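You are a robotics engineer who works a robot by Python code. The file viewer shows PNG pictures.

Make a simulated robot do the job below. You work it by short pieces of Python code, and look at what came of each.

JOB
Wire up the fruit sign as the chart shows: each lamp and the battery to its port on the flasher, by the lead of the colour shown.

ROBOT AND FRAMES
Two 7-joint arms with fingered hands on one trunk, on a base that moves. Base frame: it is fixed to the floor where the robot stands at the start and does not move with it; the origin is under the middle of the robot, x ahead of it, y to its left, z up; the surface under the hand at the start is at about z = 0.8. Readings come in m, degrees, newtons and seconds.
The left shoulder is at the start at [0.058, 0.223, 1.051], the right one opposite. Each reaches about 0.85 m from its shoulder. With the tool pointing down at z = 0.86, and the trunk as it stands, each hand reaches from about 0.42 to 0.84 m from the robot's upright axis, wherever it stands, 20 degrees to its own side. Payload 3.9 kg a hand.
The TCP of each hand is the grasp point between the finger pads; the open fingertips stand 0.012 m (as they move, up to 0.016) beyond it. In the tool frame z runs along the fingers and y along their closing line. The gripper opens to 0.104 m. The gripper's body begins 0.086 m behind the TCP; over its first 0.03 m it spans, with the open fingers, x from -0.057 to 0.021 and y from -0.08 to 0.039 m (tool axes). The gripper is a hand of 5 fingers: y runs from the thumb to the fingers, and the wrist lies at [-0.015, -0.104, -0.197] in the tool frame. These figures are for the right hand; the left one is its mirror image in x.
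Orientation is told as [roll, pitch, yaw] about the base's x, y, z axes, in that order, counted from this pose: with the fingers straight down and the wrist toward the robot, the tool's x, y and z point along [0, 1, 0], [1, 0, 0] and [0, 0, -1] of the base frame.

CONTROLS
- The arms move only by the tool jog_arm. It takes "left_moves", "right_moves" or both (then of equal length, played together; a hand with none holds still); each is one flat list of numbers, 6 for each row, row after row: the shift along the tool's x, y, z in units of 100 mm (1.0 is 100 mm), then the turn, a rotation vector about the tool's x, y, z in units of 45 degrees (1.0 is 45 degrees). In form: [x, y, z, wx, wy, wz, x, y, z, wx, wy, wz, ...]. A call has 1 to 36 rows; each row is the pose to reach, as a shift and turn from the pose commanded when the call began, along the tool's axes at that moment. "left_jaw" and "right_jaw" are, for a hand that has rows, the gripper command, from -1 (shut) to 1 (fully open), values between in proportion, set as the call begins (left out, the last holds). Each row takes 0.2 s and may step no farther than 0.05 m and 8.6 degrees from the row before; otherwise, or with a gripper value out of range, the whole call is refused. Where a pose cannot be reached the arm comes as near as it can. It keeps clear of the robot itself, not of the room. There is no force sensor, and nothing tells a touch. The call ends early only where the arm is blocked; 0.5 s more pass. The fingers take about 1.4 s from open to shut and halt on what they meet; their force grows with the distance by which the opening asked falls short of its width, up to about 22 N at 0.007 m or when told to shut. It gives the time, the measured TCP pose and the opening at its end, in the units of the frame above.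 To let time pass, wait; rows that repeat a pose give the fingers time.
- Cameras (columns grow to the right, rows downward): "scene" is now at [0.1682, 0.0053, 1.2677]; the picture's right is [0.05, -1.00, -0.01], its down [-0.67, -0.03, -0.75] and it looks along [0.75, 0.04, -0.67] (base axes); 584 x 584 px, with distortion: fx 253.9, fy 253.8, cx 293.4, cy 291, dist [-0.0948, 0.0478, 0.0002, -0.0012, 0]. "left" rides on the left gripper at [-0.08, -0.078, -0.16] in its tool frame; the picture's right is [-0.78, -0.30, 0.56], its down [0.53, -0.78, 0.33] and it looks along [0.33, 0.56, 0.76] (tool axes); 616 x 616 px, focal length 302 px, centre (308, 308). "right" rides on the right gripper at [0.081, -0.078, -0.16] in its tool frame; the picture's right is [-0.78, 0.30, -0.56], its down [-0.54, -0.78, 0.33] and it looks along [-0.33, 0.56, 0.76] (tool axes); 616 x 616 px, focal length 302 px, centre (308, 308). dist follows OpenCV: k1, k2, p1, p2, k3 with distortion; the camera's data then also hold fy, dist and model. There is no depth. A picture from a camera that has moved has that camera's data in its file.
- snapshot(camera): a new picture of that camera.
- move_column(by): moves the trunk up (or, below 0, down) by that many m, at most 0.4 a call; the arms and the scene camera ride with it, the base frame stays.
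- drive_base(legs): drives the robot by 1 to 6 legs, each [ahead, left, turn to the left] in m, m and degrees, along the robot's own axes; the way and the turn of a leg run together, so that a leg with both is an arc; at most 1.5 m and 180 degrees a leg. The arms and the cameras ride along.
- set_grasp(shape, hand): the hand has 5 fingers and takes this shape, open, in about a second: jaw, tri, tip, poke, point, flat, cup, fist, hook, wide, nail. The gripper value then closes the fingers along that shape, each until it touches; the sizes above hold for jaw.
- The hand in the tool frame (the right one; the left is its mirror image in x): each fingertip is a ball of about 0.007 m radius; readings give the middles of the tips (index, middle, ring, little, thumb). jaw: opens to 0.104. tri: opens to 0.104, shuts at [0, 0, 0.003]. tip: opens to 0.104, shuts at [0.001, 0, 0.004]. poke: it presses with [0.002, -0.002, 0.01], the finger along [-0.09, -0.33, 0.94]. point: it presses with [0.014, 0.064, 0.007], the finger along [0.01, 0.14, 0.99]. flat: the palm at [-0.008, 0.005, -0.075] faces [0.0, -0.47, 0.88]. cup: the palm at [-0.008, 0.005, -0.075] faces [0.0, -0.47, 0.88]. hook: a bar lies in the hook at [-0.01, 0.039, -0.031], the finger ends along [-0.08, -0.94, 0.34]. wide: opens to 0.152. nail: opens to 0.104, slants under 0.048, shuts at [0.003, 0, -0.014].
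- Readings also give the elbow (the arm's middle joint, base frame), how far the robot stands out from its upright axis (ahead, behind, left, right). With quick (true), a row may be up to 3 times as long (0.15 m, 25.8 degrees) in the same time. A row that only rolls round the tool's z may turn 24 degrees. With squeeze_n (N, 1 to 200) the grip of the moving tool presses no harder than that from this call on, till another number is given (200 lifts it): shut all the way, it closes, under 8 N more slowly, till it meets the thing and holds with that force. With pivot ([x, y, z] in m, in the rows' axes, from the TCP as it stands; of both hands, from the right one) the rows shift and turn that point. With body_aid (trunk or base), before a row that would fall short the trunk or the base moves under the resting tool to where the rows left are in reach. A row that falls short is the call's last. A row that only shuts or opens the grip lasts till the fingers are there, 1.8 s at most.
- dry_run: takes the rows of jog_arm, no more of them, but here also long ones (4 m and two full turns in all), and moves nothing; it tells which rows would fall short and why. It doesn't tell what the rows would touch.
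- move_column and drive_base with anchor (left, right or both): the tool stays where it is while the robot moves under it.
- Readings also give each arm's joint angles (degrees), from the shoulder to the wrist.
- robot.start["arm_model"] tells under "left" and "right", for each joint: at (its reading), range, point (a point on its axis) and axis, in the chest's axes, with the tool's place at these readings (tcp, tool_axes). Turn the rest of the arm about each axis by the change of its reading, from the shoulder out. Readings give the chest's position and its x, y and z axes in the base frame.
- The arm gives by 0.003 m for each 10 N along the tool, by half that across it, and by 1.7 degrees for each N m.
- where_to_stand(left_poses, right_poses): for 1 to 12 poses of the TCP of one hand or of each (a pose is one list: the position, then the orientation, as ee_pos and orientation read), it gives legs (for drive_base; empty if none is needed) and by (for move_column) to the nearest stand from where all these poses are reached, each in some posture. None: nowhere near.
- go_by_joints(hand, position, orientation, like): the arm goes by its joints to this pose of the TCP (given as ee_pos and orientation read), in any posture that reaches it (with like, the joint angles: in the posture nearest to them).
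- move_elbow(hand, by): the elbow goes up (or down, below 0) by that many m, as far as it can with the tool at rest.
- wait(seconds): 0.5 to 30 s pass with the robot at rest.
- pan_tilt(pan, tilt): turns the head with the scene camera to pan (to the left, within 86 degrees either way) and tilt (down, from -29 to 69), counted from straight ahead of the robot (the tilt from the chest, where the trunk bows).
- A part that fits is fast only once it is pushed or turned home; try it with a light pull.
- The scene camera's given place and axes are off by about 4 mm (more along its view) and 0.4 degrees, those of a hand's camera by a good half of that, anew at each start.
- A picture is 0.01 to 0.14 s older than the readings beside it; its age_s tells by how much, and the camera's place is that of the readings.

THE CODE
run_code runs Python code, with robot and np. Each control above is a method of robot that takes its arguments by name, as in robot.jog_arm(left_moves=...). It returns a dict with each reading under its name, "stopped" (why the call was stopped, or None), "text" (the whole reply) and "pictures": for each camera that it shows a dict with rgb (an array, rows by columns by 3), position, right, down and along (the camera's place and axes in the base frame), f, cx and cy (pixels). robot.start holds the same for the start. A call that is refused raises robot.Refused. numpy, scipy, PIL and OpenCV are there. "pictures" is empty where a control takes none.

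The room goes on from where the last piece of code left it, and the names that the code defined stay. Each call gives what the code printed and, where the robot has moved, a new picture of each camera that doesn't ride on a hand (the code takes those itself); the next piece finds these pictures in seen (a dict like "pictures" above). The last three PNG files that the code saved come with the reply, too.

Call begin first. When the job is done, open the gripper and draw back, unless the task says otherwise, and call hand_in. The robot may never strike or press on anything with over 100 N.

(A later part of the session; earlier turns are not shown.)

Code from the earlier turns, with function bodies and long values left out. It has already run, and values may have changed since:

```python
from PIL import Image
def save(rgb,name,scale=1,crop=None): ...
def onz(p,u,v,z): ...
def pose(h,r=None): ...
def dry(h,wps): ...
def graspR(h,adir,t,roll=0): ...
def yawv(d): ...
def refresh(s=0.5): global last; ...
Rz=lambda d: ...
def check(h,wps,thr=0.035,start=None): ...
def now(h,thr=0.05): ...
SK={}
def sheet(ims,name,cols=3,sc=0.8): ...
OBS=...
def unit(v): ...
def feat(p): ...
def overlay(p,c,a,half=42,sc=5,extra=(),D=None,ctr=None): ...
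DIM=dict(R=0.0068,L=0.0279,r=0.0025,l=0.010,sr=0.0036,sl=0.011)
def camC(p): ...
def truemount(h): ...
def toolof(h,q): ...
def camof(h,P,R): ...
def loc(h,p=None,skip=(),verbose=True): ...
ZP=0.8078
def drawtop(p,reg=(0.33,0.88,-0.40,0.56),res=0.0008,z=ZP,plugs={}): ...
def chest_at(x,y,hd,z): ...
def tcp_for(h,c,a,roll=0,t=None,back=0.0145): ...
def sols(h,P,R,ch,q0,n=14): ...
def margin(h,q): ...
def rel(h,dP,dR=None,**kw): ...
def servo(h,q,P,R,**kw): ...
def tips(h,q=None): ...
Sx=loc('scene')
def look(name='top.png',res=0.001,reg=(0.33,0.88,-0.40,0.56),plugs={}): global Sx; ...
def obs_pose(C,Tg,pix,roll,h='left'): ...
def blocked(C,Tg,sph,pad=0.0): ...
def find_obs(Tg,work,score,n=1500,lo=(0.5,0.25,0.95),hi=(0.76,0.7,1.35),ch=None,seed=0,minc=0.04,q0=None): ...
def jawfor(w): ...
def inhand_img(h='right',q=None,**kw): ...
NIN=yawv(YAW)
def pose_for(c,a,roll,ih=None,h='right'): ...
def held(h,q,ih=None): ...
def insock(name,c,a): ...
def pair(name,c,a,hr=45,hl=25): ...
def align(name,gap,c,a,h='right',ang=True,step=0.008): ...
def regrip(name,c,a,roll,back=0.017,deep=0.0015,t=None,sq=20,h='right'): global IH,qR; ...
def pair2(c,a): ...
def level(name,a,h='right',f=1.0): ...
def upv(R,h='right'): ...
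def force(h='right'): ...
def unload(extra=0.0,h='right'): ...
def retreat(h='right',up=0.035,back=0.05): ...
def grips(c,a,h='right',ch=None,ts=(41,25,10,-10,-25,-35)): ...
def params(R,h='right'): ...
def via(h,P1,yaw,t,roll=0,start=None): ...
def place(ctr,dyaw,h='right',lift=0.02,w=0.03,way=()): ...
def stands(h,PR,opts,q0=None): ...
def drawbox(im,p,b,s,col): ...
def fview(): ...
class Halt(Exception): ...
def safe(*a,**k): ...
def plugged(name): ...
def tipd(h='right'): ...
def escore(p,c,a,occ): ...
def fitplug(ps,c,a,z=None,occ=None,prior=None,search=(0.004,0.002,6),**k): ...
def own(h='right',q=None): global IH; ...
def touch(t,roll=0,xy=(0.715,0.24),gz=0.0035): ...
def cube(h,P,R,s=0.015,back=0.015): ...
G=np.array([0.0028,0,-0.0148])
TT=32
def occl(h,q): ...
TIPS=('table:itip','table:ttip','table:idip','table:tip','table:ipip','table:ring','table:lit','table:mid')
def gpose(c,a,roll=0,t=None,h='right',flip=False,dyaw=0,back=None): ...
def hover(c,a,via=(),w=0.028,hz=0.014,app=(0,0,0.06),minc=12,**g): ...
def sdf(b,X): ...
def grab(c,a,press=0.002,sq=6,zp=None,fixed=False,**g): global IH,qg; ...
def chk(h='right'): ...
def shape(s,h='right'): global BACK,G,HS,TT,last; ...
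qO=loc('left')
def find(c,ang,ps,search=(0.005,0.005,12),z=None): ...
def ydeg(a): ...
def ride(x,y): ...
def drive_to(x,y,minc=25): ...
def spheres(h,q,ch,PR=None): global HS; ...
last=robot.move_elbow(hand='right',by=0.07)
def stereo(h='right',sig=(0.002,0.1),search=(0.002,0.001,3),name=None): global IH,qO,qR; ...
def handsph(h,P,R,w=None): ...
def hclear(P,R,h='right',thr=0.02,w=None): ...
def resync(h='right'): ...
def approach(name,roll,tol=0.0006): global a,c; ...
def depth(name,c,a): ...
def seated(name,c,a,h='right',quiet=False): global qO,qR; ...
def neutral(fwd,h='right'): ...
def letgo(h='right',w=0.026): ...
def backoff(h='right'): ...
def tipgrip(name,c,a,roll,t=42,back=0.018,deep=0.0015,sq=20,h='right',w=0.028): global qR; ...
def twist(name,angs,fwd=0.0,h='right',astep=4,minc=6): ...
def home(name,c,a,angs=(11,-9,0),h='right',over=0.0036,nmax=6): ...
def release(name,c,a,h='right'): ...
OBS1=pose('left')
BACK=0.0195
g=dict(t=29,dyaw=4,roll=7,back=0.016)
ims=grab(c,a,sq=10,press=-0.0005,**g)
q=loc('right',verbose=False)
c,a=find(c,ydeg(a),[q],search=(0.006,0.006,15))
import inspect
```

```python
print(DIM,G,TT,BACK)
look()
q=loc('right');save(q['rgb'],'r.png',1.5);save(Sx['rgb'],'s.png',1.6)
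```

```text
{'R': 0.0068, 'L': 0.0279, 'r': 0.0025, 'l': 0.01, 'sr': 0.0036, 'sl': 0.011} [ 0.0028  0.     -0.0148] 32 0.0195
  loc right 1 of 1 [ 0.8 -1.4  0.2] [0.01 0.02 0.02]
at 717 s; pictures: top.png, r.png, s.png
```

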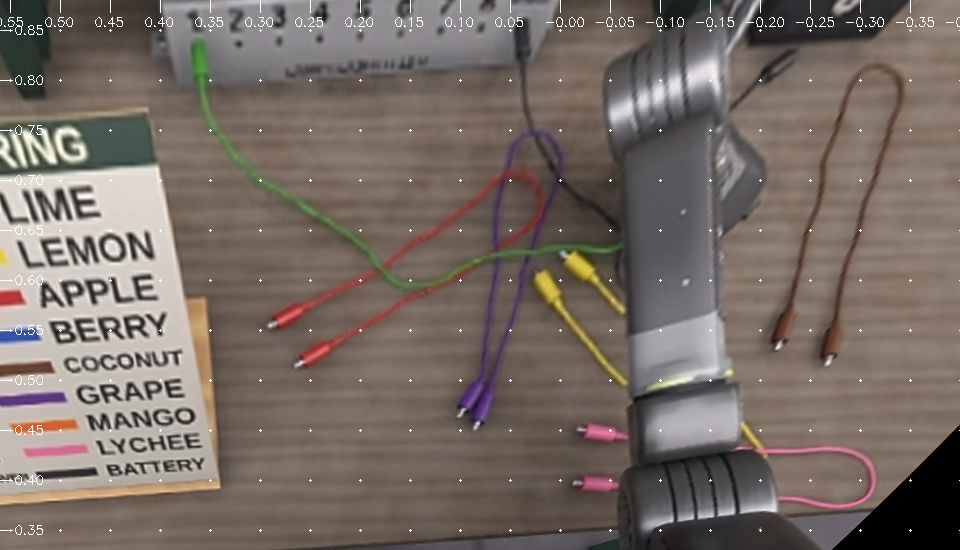

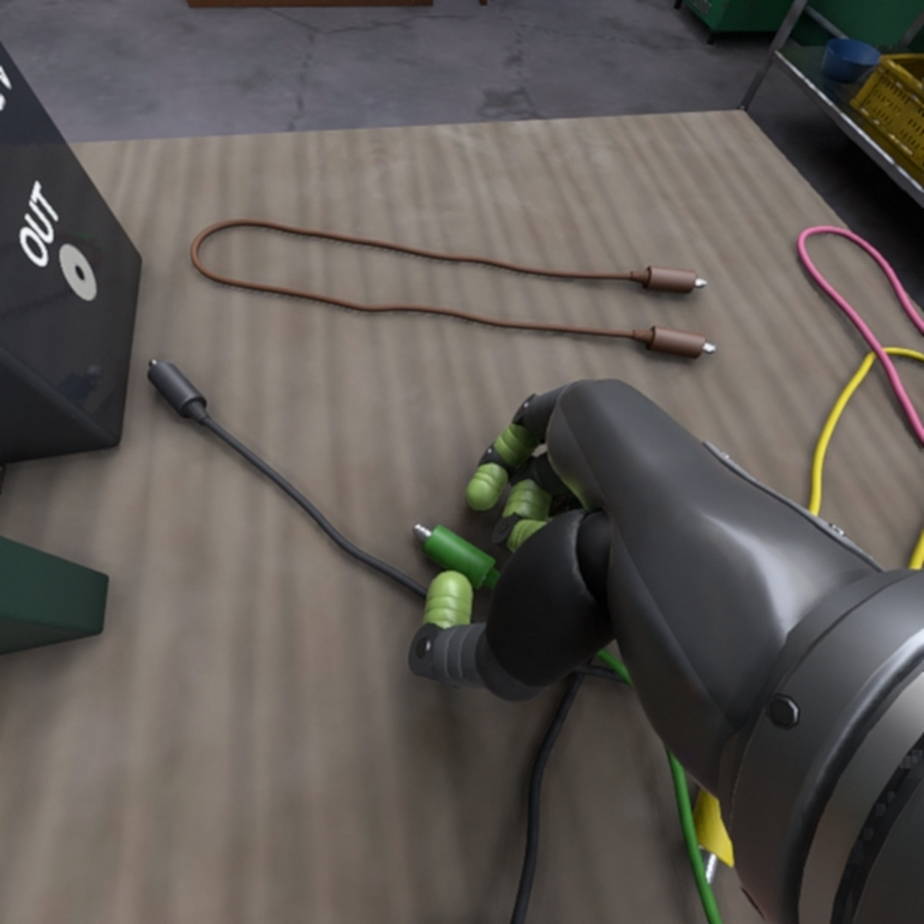

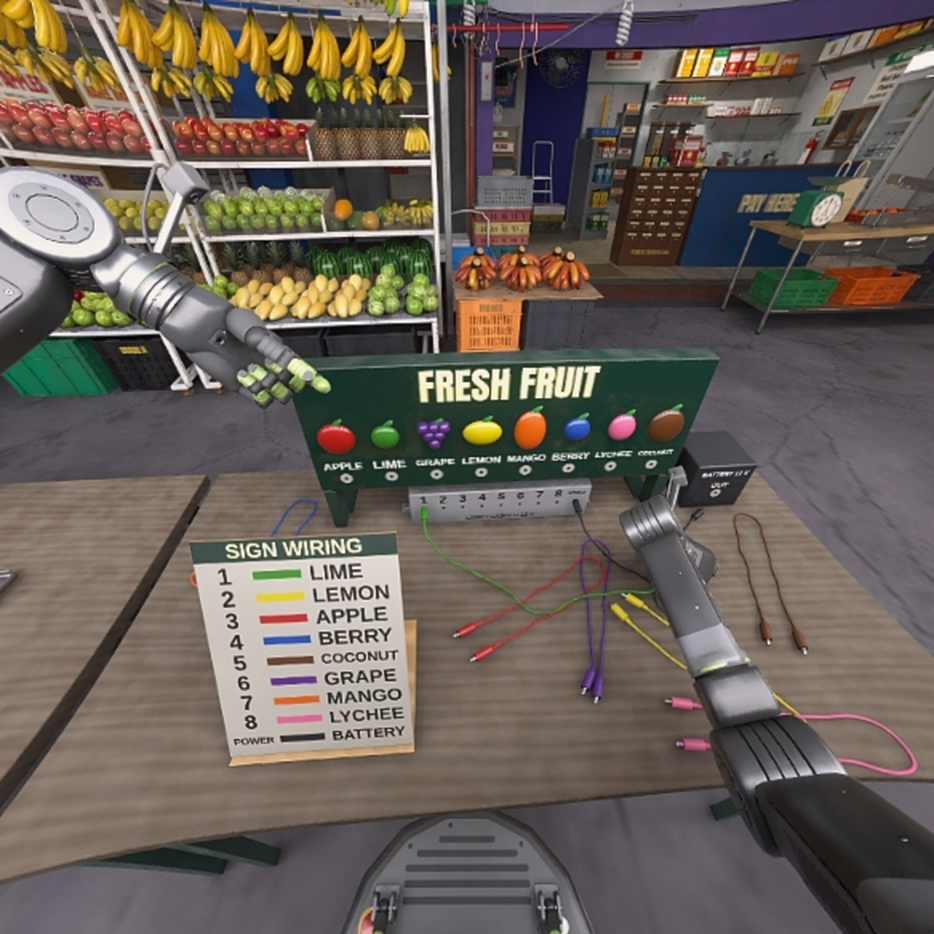

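```python
for uv in [(350,550),(400,578),(425,592),(578,680),(550,740)]:
    X=onz(q,uv[0]/1.5,uv[1]/1.5,0.803);d=X-c;print(X,'along %.1f left %.1f'%(d@a*1e3,d@np.cross([0,0,1],a)*1e3))
print(params(pose('right')[1]),last['right_joint angles'],now('right'))
for dy in (4,8,12):
    P,R=gpose(c,a,t=31,dyaw=dy);print(dy,check('right',[(P+[0,0,0.01],R)]),dry('right',[(P+[0,0,0.01],R),(P,R)])[:60])
```

```text
[ 0.736  -0.1277  0.803 ] along 26.7 left 22.3
[ 0.716  -0.1129  0.803 ] along 1.9 left 20.4
[ 0.7063 -0.1057  0.803 ] along -10.2 left 19.5
[ 0.6511 -0.0638  0.803 ] along -79.3 left 14.9
[ 0.667 -0.046  0.803] along -79.0 left 38.7
[-26.7  29.2   7.4] [27.9, 16.5, -13.6, 77.5, -19.1, -97.5, 131.1] {'table:itip': 10, 'table:palm': 30}
4 ({'table:itip': 8, 'table:palm': 26}, np.float64(0.0), array([  33.,   11.,  -17.,   66.,  -28., -103.,  140.])) every row is in reach
right fingertips at the last pose, as 
8 ({'table:itip': 8, 'table:palm': 26}, np.float64(0.0), array([  32.,   13.,  -18.,   69.,  -27., -101.,  138.])) every row is in reach
right fingertips at the last pose, as 
12 ({'table:itip': 8, 'table:palm': 26}, np.float64(0.0), array([  30.,   14.,  -18.,   72.,  -26., -100.,  135.])) every row is in reach
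right fingertips at the last pose, as
at 717 s; pictures: scene
```

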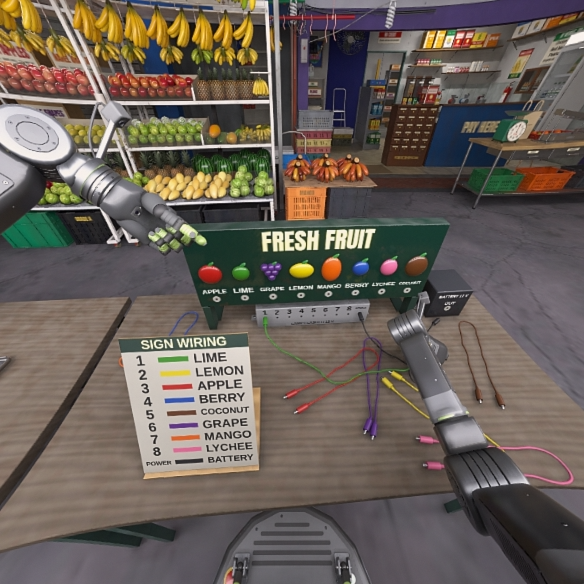

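```python
g=dict(t=31,dyaw=6)
c,a,D,info=fitplug([q],c,a,z=ZP,occ=occl('right',q),search=(0.003,0.002,6));print(c,ydeg(a),info)
Lf=np.cross([0,0,1.],a)
P,R=gpose(c,a,**g)
servo('right',q,P+[0,0,0.012]-Lf*0.0065,R,step=0.006,quiet=True)
q=loc('right',verbose=False);ims=[overlay(q,c,a,55,4)]
servo('right',q,P+[0,0,0.0012]-Lf*0.0065,R,step=0.003,quiet=True)
q=loc('right',verbose=False);ims.append(overlay(q,c,a,55,4));print(np.round((toolof('right',q)[0]-P)*1000,1),tipd())
rel('right',Lf*0.013,step=0.002,quiet=True)
q=loc('right',verbose=False);ims.append(overlay(q,c,a,55,4));print(np.round((toolof('right',q)[0]-P)*1000,1),tipd())
rel('right',-Lf*0.0065+[0,0,0.012],step=0.004,quiet=True)
q=loc('right',verbose=False);ims.append(overlay(q,c,a,55,4))
sheet(ims,'a.png',2,1)
```

```text
[ 0.7014 -0.1272  0.8078] -41.057030129385765 [(27, 24)]
[-2.1 -3.   2.4] (46.4, 0.031)
[4.8 3.3 3.7] (46.1, 0.0325)
at 723 s; pictures: scene, a.png
```

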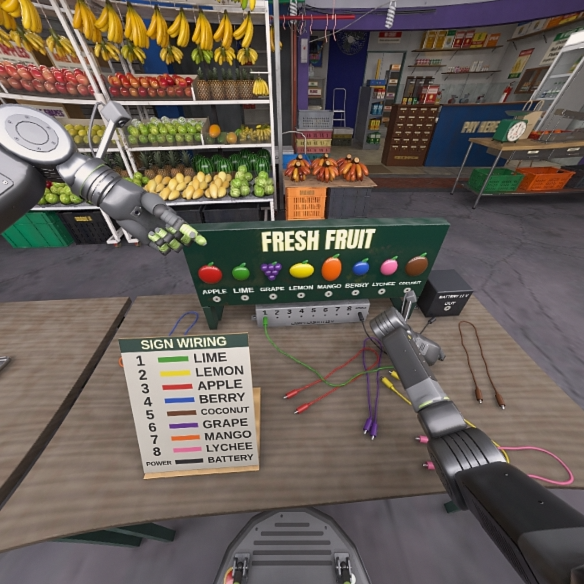

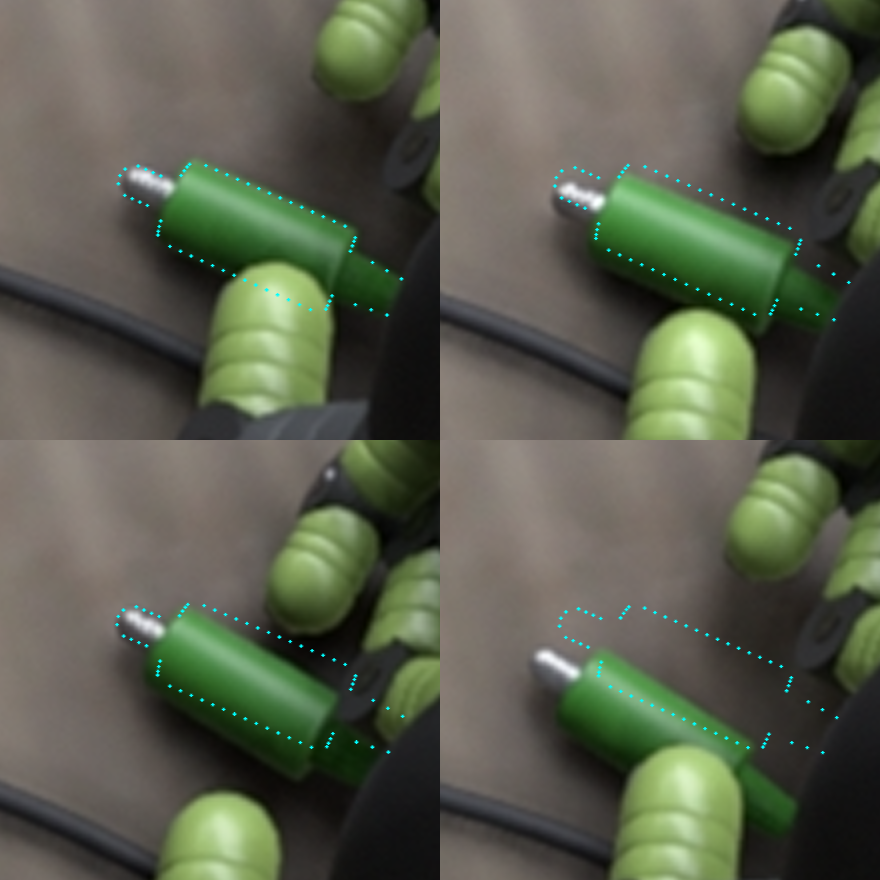

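```python
c,a,D,info=fitplug([q],c+Lf*0.007,Rz(-8)@a,z=ZP,occ=occl('right',q),search=(0.004,0.004,9));print(c,ydeg(a),info)
rel('right',[0,0,0.03],step=0.01,quiet=True)
q=loc('right',verbose=False)
c,a,D,info=fitplug([q],c,a,z=ZP,occ=occl('right',q),search=(0.004,0.004,9));print(c,ydeg(a),info)
Image.fromarray(drawtop(q,(0.55,0.85,-0.30,0.05),res=0.0004,z=0.804,plugs={'g':(c,a)})).save('t.png')
Image.fromarray(overlay(q,c,a,110,4)).save('a.png')
```

```text
[ 0.7088 -0.1213  0.8078] -49.72532061808096 [(32, 27)]
[ 0.7111 -0.119   0.8078] -48.73552357340185 [(19, 19)]
at 725 s; pictures: scene, t.png, a.png
```

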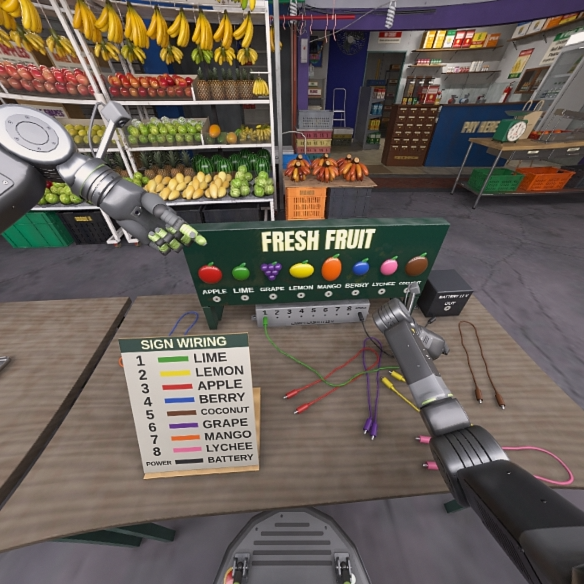

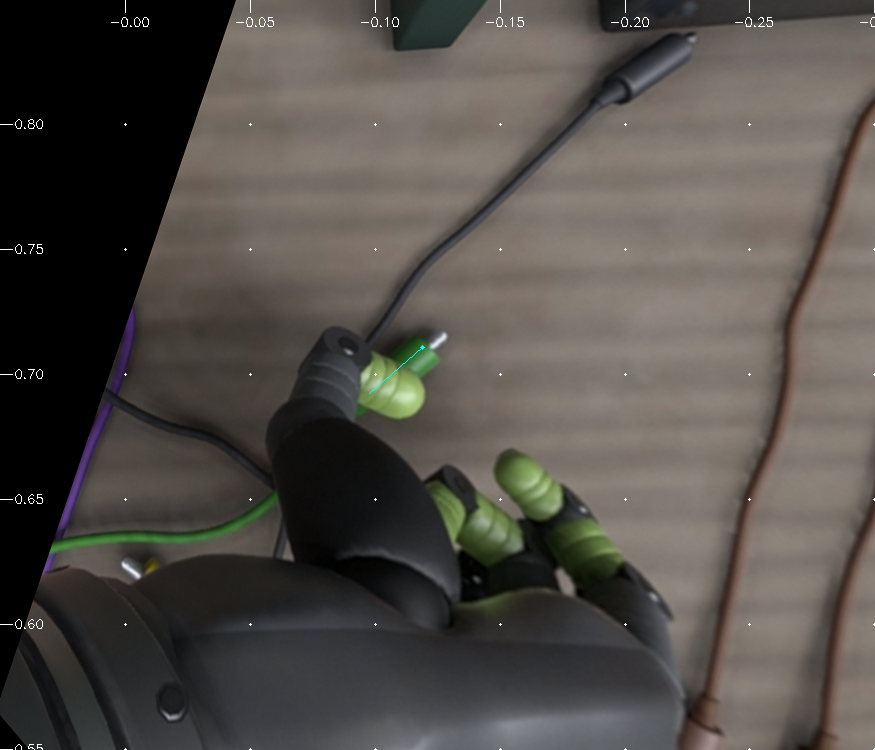

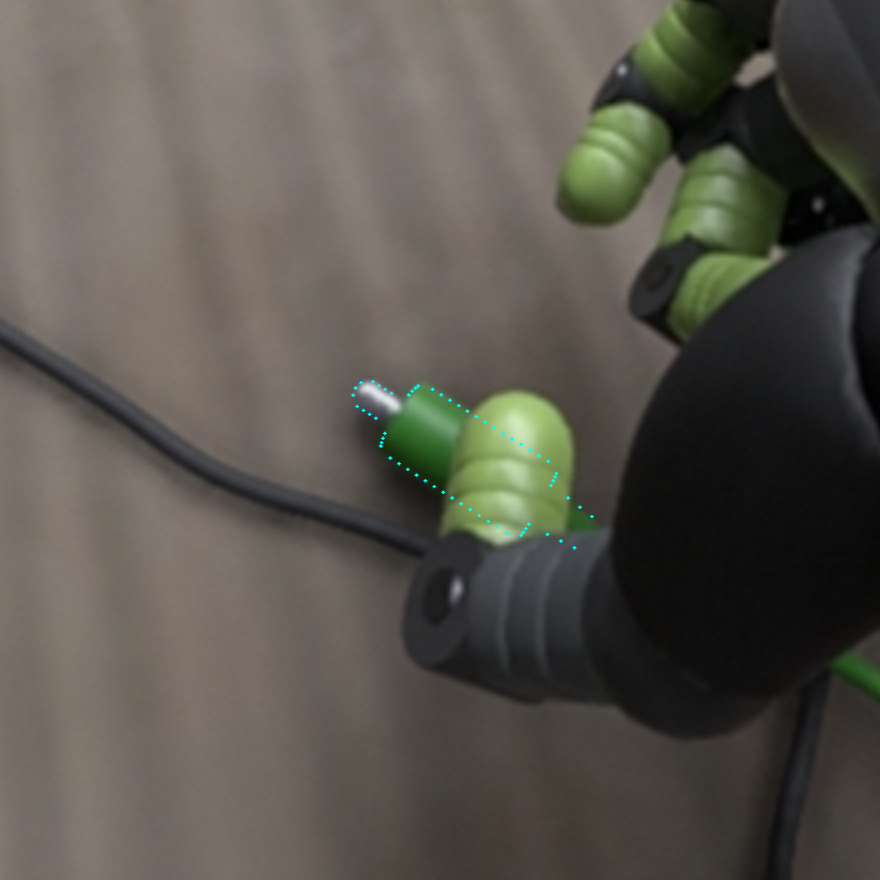

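```python
g=dict(t=31,dyaw=12,back=0.015)
P,R=gpose(c,a,**g)
print(dry('right',[(P+[0,0,0.015],R),(P+[0,0,0.004],R)])[:80])
servo('right',q,P+[0,0,0.016],R,step=0.006,quiet=True)
q=loc('right',verbose=False);c,a,D,info=fitplug([q],c,a,z=ZP,occ=occl('right',q),search=(0.003,0.003,6));print(c,ydeg(a),info)
ims=[overlay(q,c,a,55,4)]
P,R=gpose(c,a,**g)
servo('right',q,P+[0,0,0.004],R,step=0.003,quiet=True,jaw=jawfor(0.024))
q=loc('right',verbose=False);ims.append(overlay(q,c,a,55,4));print(np.round((toolof('right',q)[0]-P)*1000,1),tipd())
rel('right',[0,0,0],jaw=-1,squeeze_n=3,quiet=True);refresh(1.0)
q=loc('right',verbose=False);ims.append(overlay(q,c,a,55,4));print(np.round((toolof('right',q)[0]-P)*1000,1),tipd())
sheet(ims,'a.png',2,1)
```

```text
every row is in reach
right fingertips at the last pose, as now bent (base frame
[ 0.7113 -0.1188  0.8078] -49.1535108309949 [(30, 23)]
[ 0.6 -1.7  3.8] (41.3, 0.0257)
[ 0.4 -1.7  4. ] (23.9, 0.0086)
at 731 s; pictures: scene, a.png
```

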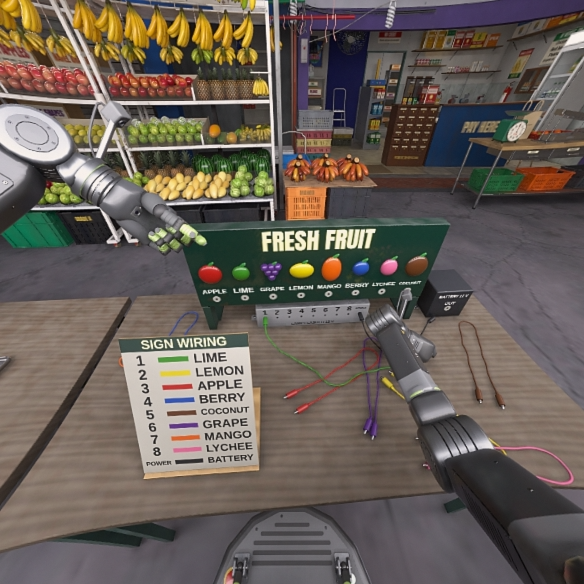

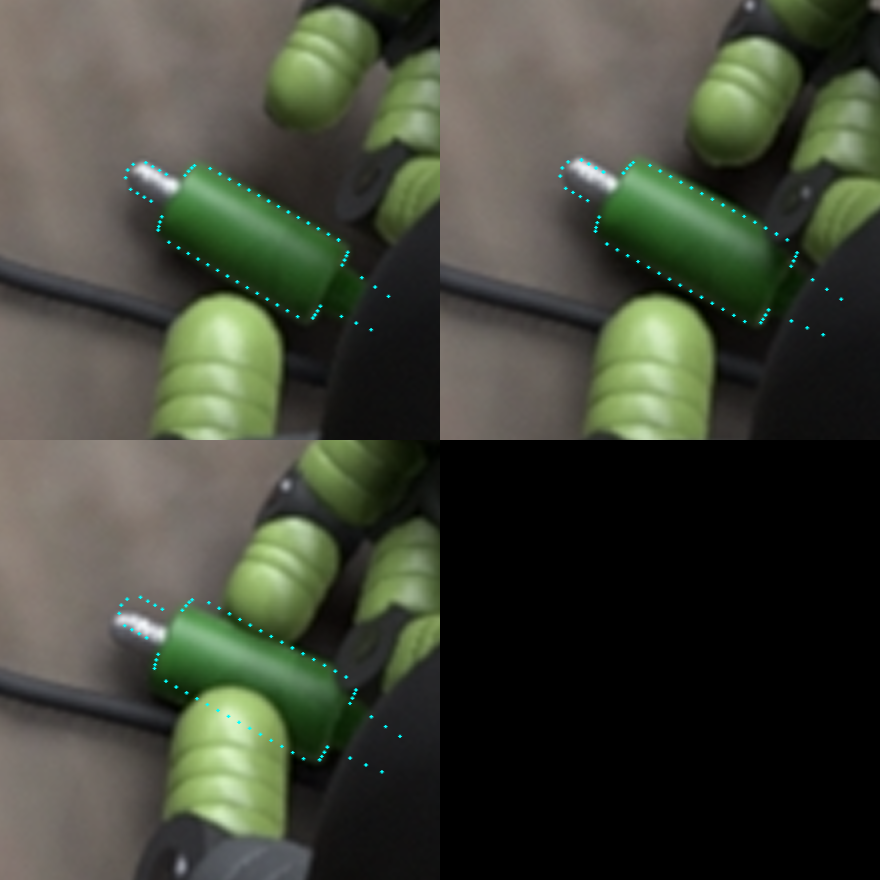

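```python
Pt,Rt=toolof('right',q);c,a,D,info=fitplug([q],c,a,z=ZP,occ=occl('right',q),search=(0.003,0.003,9));IH=(Rt.T@(c-Pt),Rt.T@a);print(IH,info)
Lf=np.cross([0,0,1.],a)
rel('right',[0,0,0.002],jaw=-1,squeeze_n=6,quiet=True)
rel('right',-Lf*0.035-a*0.004,Rz(8),step=0.007,quiet=True)
rel('right',[0,0,-0.002],quiet=True);chk()
q=loc('right',verbose=False);c,a=held('right',q)
c,a,D,info=fitplug([q],c,a,z=ZP,occ=occl('right',q),search=(0.003,0.003,9));print(c,ydeg(a),info,params(pose('right')[1]))
Image.fromarray(overlay(q,c,a,110,4)).save('a.png')
```

```text
(array([ 0.0126, -0.0002, -0.0042]), array([0.8529, 0.0949, 0.5134])) [(22, 16)]
   (23.3, 0.0069)
[ 0.6881 -0.1388  0.8078] -31.460897243394324 [(24, 21)] [-29.2  30.8  -0.1]
at 734 s; pictures: scene, a.png
```

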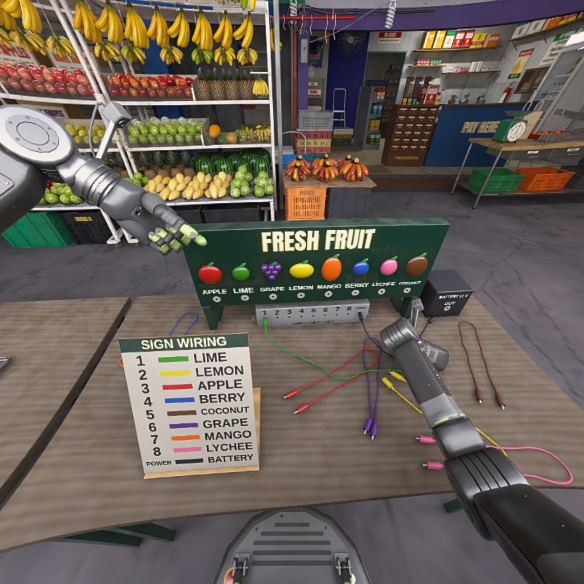

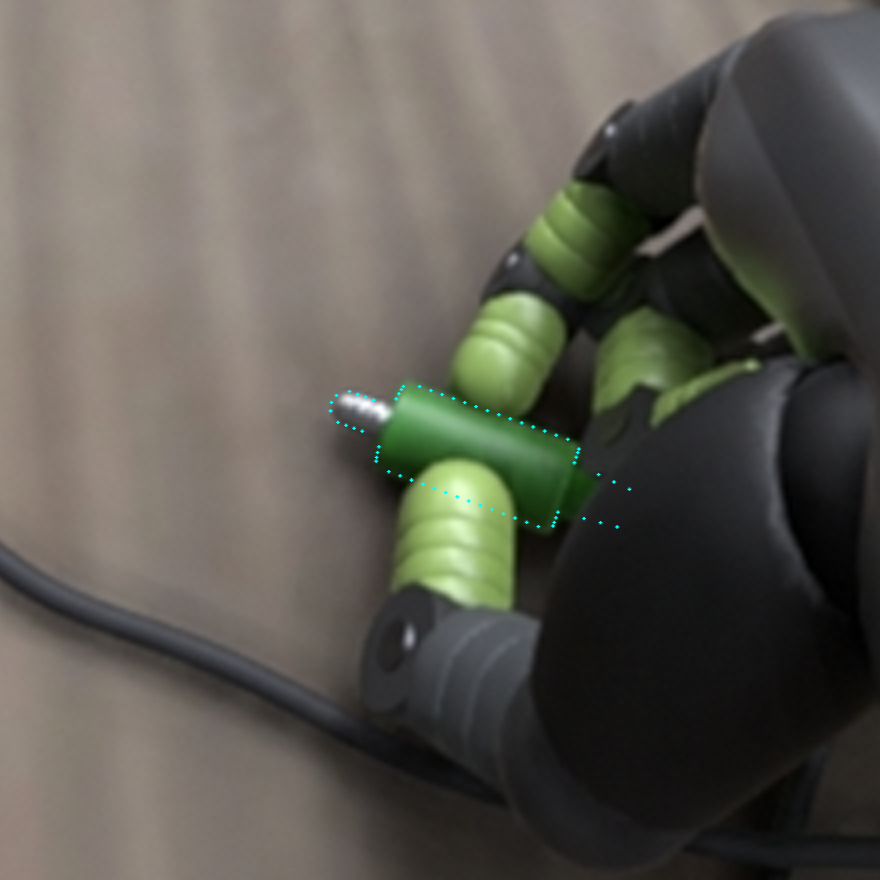

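```python
rel('right',[0,0,0],jaw=jawfor(0.024),squeeze_n=14,quiet=True);refresh(0.5)
g=dict(t=31,dyaw=4)
ims=grab(c,a,sq=14,press=0.0008,**g)
sheet(ims,'a.png',3,0.8)
```

```text
plug [ 0.6875 -0.1376  0.8078] [ 0.8205 -0.5717 -0.    ] [(19, 10)] n 1
  plug [ 0.6865 -0.1384  0.8078] [ 0.8229 -0.5682  0.    ] [(20, 12)] n 0
  tool err before closing [0.7 0.2 0.3]
  tool err closed [-0.4  1.9 -0. ] (22.6, 0.0091)
  plug [ 0.6862 -0.1353  0.8078] [ 0.8067 -0.591   0.0001] [(34, 25)] n 0
  in hand (array([ 0.019 ,  0.0002, -0.0051]), array([0.8545, 0.0926, 0.5111]))
at 740 s; pictures: scene, a.png
```

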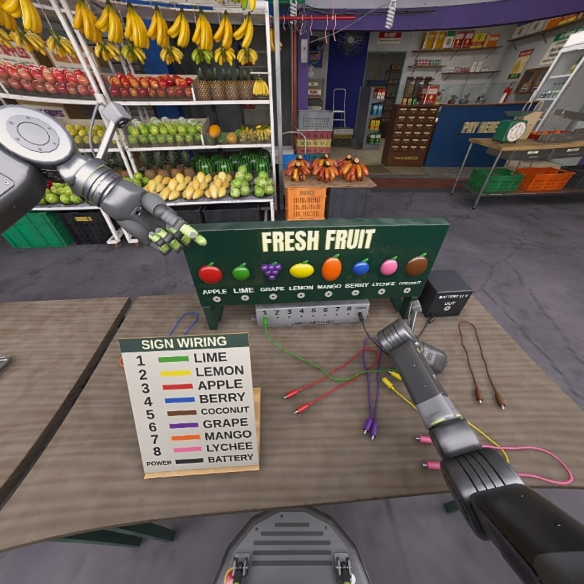

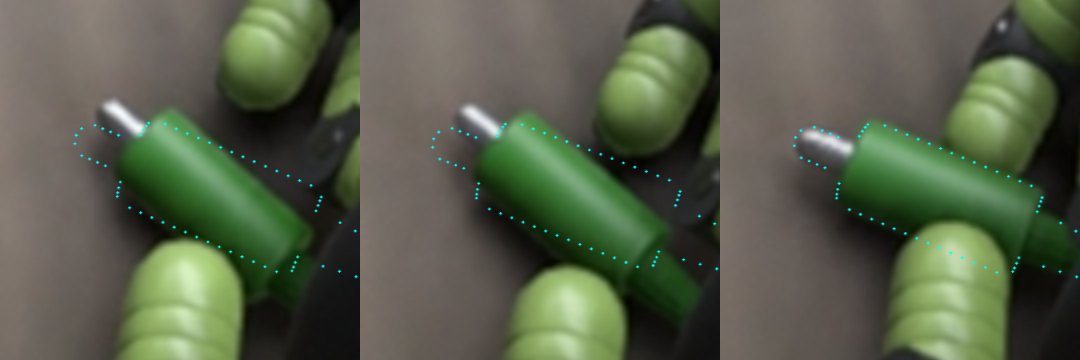

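```python
for i in range(2): rel('right',[0,0,0.008],step=0.008,quiet=True)
chk()
rel('right',[0,0.02,0.035],step=0.012,quiet=True);im=own()
Image.fromarray(im).save('a.png')
name='lime'
for roll in (30,45,60,75):
    PR=pose_for(SK[name],NIN,roll);print(roll,hclear(*PR))
    stands('right',PR,[(0.16,0.47,0,1.22),(0.19,0.47,0,1.22),(0.16,0.40,0,1.22)],last['right_joint angles'])
    R=graspR('right',NIN,42,roll);print('   tip',end=' ')
    keep=last['right_shape'];last['right_shape']='tip';print(hclear(SK[name]-NIN*0.018-R@np.array([0.0005,0,0.0035]),R,w=0.012));last['right_shape']=keep
```

```text
(23.9, 0.0079)
  own [(34, 31)] shift mm 0.8 deg 1.8 (23.9, 0.0079)
30 {'sign:idip': 10, 'sign:itip': 10}
(0.16, 0.47, 0, 1.22) [ 73.  19. -83.  77.  46. -78. 158.] 14 {'sign:itip': 9, 'sign:cam': 18, 'lamps:tmcp': 26, 'lamps:palm2': 33, 'flasher:idip': 26, 'chart:fore': 18}
(0.19, 0.47, 0, 1.22) [ 62.  19. -68.  85.  35. -88. 154.] 14 {'sign:itip': 9, 'sign:cam': 18, 'lamps:tmcp': 26, 'lamps:palm2': 33, 'flasher:idip': 26, 'chart:fore': 10}
(0.16, 0.4, 0, 1.22) [ 77.   8. -89.  69.  49. -77. 163.] 3 {'sign:itip': 9, 'sign:cam': 18, 'lamps:tmcp': 26, 'lamps:palm2': 33, 'flasher:idip': 26, 'chart:fore': 25}
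   tip {'sign:itip': 10, 'sign:ttip': 11}
45 {'sign:idip': 10, 'sign:itip': 10}
(0.16, 0.47, 0, 1.22) [ 65.  24. -71.  79.  49. -70. 154.] 18 {'sign:itip': 9, 'sign:cam': 18, 'lamps:tmcp': 22, 'lamps:palm2': 38, 'flasher:idip': 18, 'chart:fore': 28}
(0.19, 0.47, 0, 1.22) [ 57.  24. -62.  88.  42. -77. 154.] 18 {'sign:itip': 9, 'sign:cam': 18, 'lamps:tmcp': 22, 'lamps:palm2': 38, 'flasher:idip': 18, 'chart:fore': 28}
(0.16, 0.4, 0, 1.22) [ 70.  15. -79.  73.  50. -68. 162.] 10 {'sign:itip': 9, 'sign:cam': 18, 'lamps:tmcp': 22, 'lamps:palm2': 38, 'flasher:idip': 18, 'chart:fore': 38}
   tip {'sign:itip': 10, 'sign:ttip': 11}
60 {'sign:itip': 10, 'sign:idip': 10, 'flasher:ipip': 17, 'flasher:idip': 17}
(0.16, 0.47, 0, 1.22) [ 60.  27. -65.  80.  58. -60. 151.] 21 {'sign:itip': 9, 'sign:cam': 18, 'lamps:tmcp': 23, 'lamps:cam': 22, 'flasher:idip': 13, 'in_p1:ipip': 37}
(0.19, 0.47, 0, 1.22) [ 52.  28. -55.  88.  51. -66. 152.] 20 {'sign:itip': 9, 'sign:cam': 18, 'lamps:tmcp': 23, 'lamps:cam': 22, 'flasher:idip': 13, 'in_p1:ipip': 37}
(0.16, 0.4, 0, 1.22) [ 62.  18. -67.  75.  53. -60. 157.] 13 {'sign:itip': 9, 'sign:cam': 18, 'lamps:tmcp': 23, 'lamps:cam': 22, 'flasher:idip': 13, 'in_p1:ipip': 37}
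   tip {'sign:itip': 10, 'sign:ttip': 11}
75 {'sign:itip': 10, 'sign:idip': 11, 'lamps:cam': 13, 'flasher:ipip': 14, 'flasher:idip': 16}
(0.16, 0.47, 0, 1.22) [ 58.  31. -66.  77.  74. -46. 145.] 26 {'sign:itip': 9, 'sign:cam': 18, 'lamps:tip': 21, 'lamps:cam': 14, 'flasher:idip': 12, 'in_p1:ipip': 27}
(0.19, 0.47, 0, 1.22) [ 50.  32. -56.  86.  65. -52. 148.] 24 {'sign:itip': 9, 'sign:cam': 18, 'lamps:tip': 21, 'lamps:cam': 14, 'flasher:idip': 12, 'in_p1:ipip': 27}
(0.16, 0.4, 0, 1.22) [ 60.  22. -69.  75.  66. -46. 153.] 17 {'sign:itip': 9, 'sign:cam': 18, 'lamps:tip': 21, 'lamps:cam': 14, 'flasher:idip': 12, 'in_p1:ipip': 27}
   tip {'sign:itip': 10, 'sign:ttip': 11}
at 743 s; pictures: scene, a.png
```

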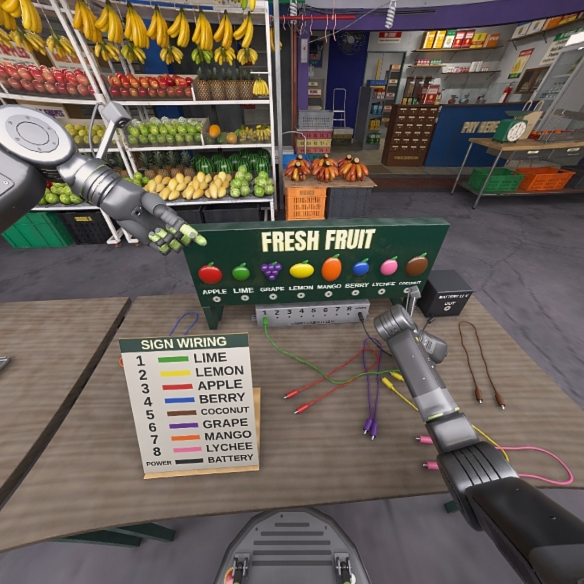

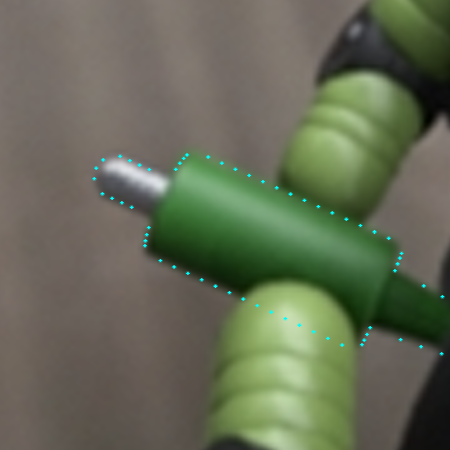

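```python
safe('right',[pose_for([0.70,-0.03,0.875],yawv(-15),20),pose_for([0.72,0.09,0.885],NIN,45)],step=0.02,astep=5,fresh=False)
ims=[own()]
drive_to(0.16,0.455);ims.append(own())
look();sheet(ims,'a.png',2,0.8)
```

```text
right at [0.705 0.098 0.874] err mm [-0.1  0.2 -0.2] deg 0.1 open 0.0074 q [23.2, 12.4, -10.0, 98.2, 18.9, -89.1, 114.2]
  own [(33, 29)] shift mm 0.6 deg 2.7 (23.3, 0.0074)
base [0.1603, 0.4539, 0.2] None {} {'table:idip': 49}
  own [(33, 33)] shift mm 2.6 deg 0.1 (23.3, 0.0074)
at 749 s; pictures: scene, top.png, a.png
```

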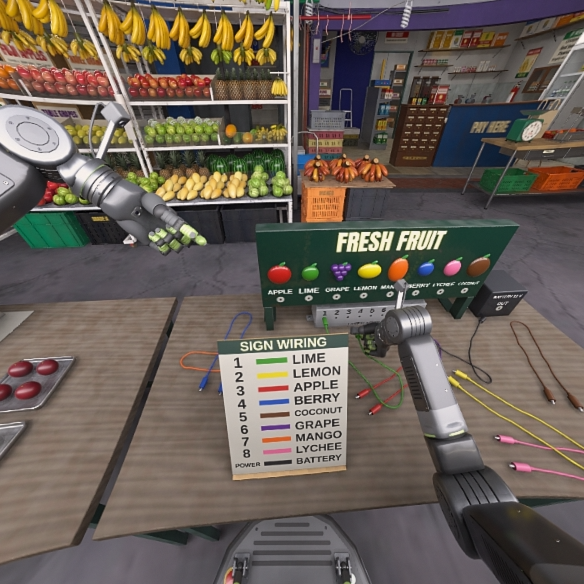

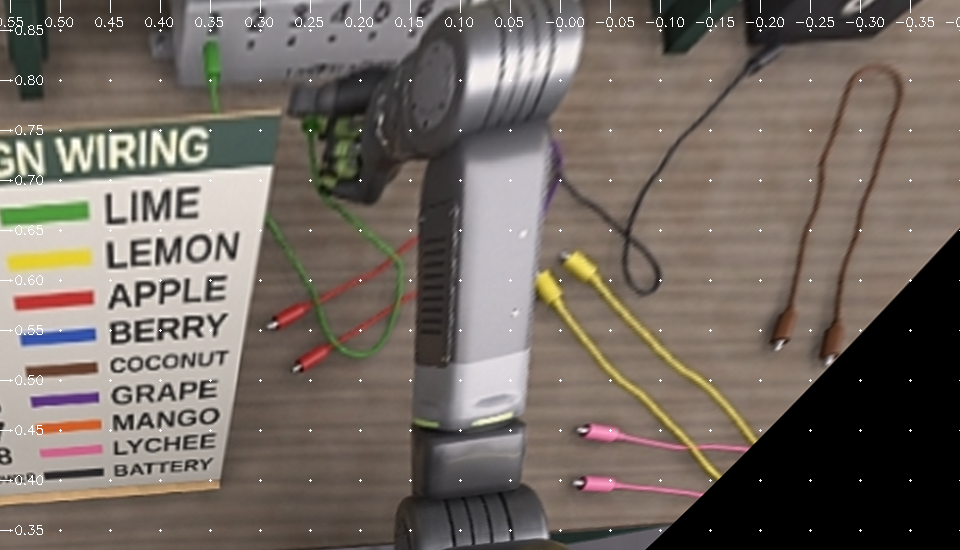

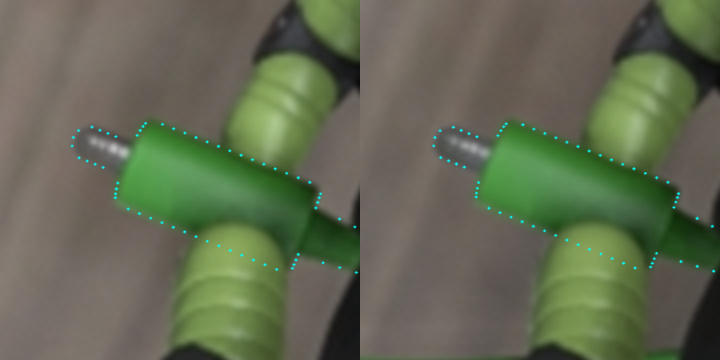

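```python
name='lime';ROLL=48
Po=OBS1[0]+SK['lime']-SK['p1']+[0,0.0,-0.02];Ro=OBS1[1]
print(check('left',[(Po+[0,0.05,0.15],Ro),(Po,Ro)]))
safe('left',[(Po+[0,0.05,0.15],Ro),(Po,Ro)],minc=25)
w=[pose_for([0.735,0.33,0.92],NIN,ROLL),pose_for(SK[name]-NIN*0.04,NIN,ROLL)]
print(check('right',w))
safe('right',w,step=0.015,allow=TIPS,fresh=True)
own();c,a=stereo();print(insock(name,c,a));sheet(pair(name,c,a,70,35),'a.png',2,0.6);save(qO['rgb'],'l.png',1.3)
```

```text
({}, np.float64(0.0), array([ 71.,  47., -72.,  86., 118., -67.,  66.]))
left at [0.6319 0.5579 1.029 ] err mm [ 0.4 -2.2  1.7] deg 0.3 open 0.0136 q [70.4, 47.2, -70.7, 86.5, 116.6, -67.4, 67.4]
({'chart:fore': -21, 'strut:fore': 19}, np.float64(0.0), array([ 35.,  -2., -19.,  90.,  10., -94., 126.]))
NOT MOVED right {'chart:fore': -21} 0.0 [ 35.  -2. -19.  90.  10. -94. 126.] every row is in reach
Traceback (most recent call last):
  File "code112", line 7, in <module>
    safe('right',w,step=0.015,allow=TIPS,fresh=True)
    ~~~~^^^^^^^^^^^^^^^^^^^^^^^^^^^^^^^^^^^^^^^^^^^^
  File "code62", line 5, in safe
    if not _safe(*a,**k): raise Halt('move not made or stopped')
                          ^^^^^^^^^^^^^^^^^^^^^^^^^^^^^^^^^^^^^^
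Halt: move not made or stopped
at 752 s; pictures: scene
```

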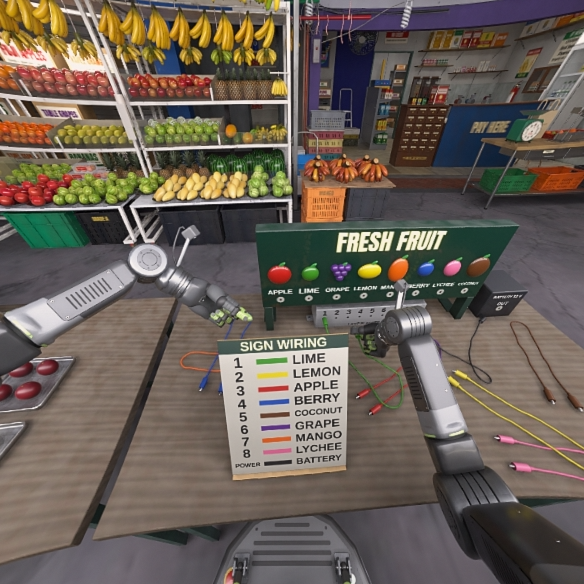

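```python
print(last['right_elbow'] if 'right_elbow' in last else [k for k in last if 'elbow' in k])
def elbow(h,by):
    global last
    last=robot.move_elbow(hand=h,by=by);print('elbow',last[h+'_elbow'],last[h+'_joint angles'],last['stopped'],now(h))
elbow('right',0.09);chk()
print(check('right',w))
elbow('right',0.05);chk()
print(check('right',w))
```

```text
[0.3133, 0.1644, 0.9303]
elbow [0.3454, 0.0385, 1.0176] [38.5, 38.9, -46.0, 98.3, 40.7, -72.8, 142.5] None {'table:idip': 49}
   (23.3, 0.0066)
({'chart:fore': 3}, np.float64(0.0), array([ 50.,  20., -50.,  90.,  36., -83., 152.]))
elbow [0.3638, 0.0127, 1.0672] [49.8, 44.9, -63.2, 98.3, 46.4, -65.2, 151.2] None {'table:idip': 49}
   (23.3, 0.0066)
({'chart:wrist': 9}, np.float64(0.0), array([ 59.,  25., -64.,  90.,  45., -77., 160.]))
at 754 s; pictures: scene
```

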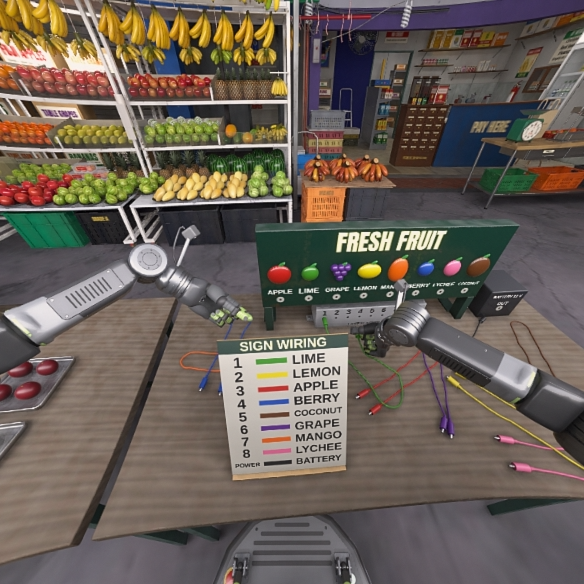

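```python
for roll in (20,35,48,60,70):
    for so in (0.04,0.022,0.0):
        w=[pose_for([0.755,0.33,0.936],NIN,roll),pose_for(SK[name]-NIN*so,NIN,roll)]
        print(roll,so,check('right',w,0.04))
```

```text
20 0.04 ({'chart:fore': -12, 'strut:fore': 20}, np.float64(0.0), array([ 66.,  14., -74.,  83.,  32., -97., 158.]))
20 0.022 ({'sign:itip': 32, 'sign:cam': 40, 'chart:fore': -10, 'strut:fore': 24}, np.float64(0.0), array([ 67.,  13., -74.,  78.,  32., -94., 156.]))
20 0.0 ({'sign:itip': 10, 'sign:cam': 18, 'lamps:tbase': 26, 'lamps:palm2': 32, 'flasher:idip': 35, 'chart:fore': -4, 'strut:wrist': 31}, np.float64(0.0), array([ 68.,  11., -74.,  72.,  32., -91., 153.]))
35 0.04 ({'chart:fore': 0, 'strut:wrist': 32}, np.float64(0.0), array([ 63.,  20., -69.,  88.,  38., -87., 160.]))
35 0.022 ({'sign:itip': 32, 'sign:cam': 40, 'chart:fore': 4}, np.float64(0.0), array([ 64.,  19., -69.,  83.,  39., -85., 158.]))
35 0.0 ({'sign:itip': 10, 'sign:cam': 18, 'lamps:tmcp': 22, 'lamps:palm2': 34, 'flasher:idip': 26, 'chart:fore': 14}, np.float64(0.0), array([ 65.,  16., -68.,  76.,  39., -82., 155.]))
48 0.04 ({'chart:fore': 10, 'strut:wrist': 35}, np.float64(0.0), array([ 59.,  25., -65.,  90.,  45., -76., 160.]))
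48 0.022 ({'sign:itip': 32, 'sign:cam': 40, 'flasher:idip': 38, 'chart:fore': 20}, np.float64(0.0), array([ 60.,  23., -64.,  85.,  46., -75., 158.]))
48 0.0 ({'sign:itip': 10, 'sign:cam': 18, 'lamps:tmcp': 20, 'lamps:palm2': 38, 'flasher:idip': 20, 'chart:fore': 30}, np.float64(0.0), array([ 62.,  21., -64.,  78.,  47., -73., 155.]))
60 0.04 ({'chart:wrist': 17}, np.float64(0.0), array([ 56.,  29., -61.,  90.,  52., -66., 159.]))
60 0.022 ({'sign:itip': 32, 'sign:cam': 40, 'lamps:tip': 38, 'flasher:idip': 35, 'chart:wrist': 32}, np.float64(0.0), array([ 57.,  27., -61.,  85.,  53., -65., 156.]))
60 0.0 ({'sign:itip': 10, 'sign:cam': 18, 'lamps:tmcp': 21, 'lamps:cam': 24, 'flasher:idip': 16, 'in_p1:ipip': 39}, np.float64(0.0), array([ 59.,  24., -61.,  79.,  54., -64., 153.]))
70 0.04 ({'chart:wrist': 30}, np.float64(0.0), array([ 52.,  31., -58.,  89.,  59., -58., 156.]))
70 0.022 ({'sign:itip': 32, 'sign:cam': 40, 'lamps:tip': 36, 'flasher:idip': 34, 'in_p1:ipip': 33}, np.float64(0.0), array([ 54.,  29., -58.,  84.,  60., -57., 153.]))
70 0.0 ({'sign:itip': 10, 'sign:cam': 18, 'lamps:tip': 19, 'lamps:cam': 24, 'flasher:idip': 13, 'in_p1:ipip': 31}, np.float64(0.0), array([ 56.,  26., -58.,  78.,  62., -57., 149.]))
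at 754 s; pictures: none, as the robot has not moved
```

```python
ROLL=60
safe('right',[pose_for([0.755,0.33,0.936],NIN,ROLL)],step=0.015,astep=5);chk();print(last['right_elbow'])
w=[pose_for(SK[name]-NIN*0.026,NIN,ROLL)]
safe('right',w,step=0.012,allow=TIPS,minc=18);print(now('right'))
own();c,a=stereo();print(insock(name,c,a));sheet(pair(name,c,a,70,35),'a.png',2,0.6);save(qO['rgb'],'l.png',1.3)
```

```text
right at [0.74   0.3387 0.9306] err mm [0.1 0.5 0.9] deg 0.5 open 0.0065 q [54.0, 38.7, -58.1, 91.9, 59.1, -63.5, 150.5]
   (23.3, 0.0065)
[0.3965, 0.0387, 1.0666]
  clearance {'chart:wrist': 28}
right at [0.7522 0.4146 0.9295] err mm [-0.3 -0.6 -0.3] deg 0.3 open 0.0065 q [56.2, 27.2, -60.0, 86.7, 52.5, -66.4, 156.7]
{'sign:itip': 36, 'sign:cam': 43, 'lamps:tip': 42, 'lamps:cam': 44, 'flasher:idip': 39, 'chart:wrist': 29, 'in_p1:ipip': 42}
  own [(33, 32)] shift mm 0.6 deg 1.1 (23.3, 0.0065)
  stereo [(33, 33), (36, 32)] (6, 3) moved [-0.1 -1.6  2.2] deg 4.5 t 27.3 [ 0.0195 -0.0016 -0.004 ] (23.3, 0.0065)
tip: gap 15.6 right 1.1 up 3.0 mm; axis right 1.7 up 3.9 deg
at 758 s; pictures: scene, a.png, l.png
```

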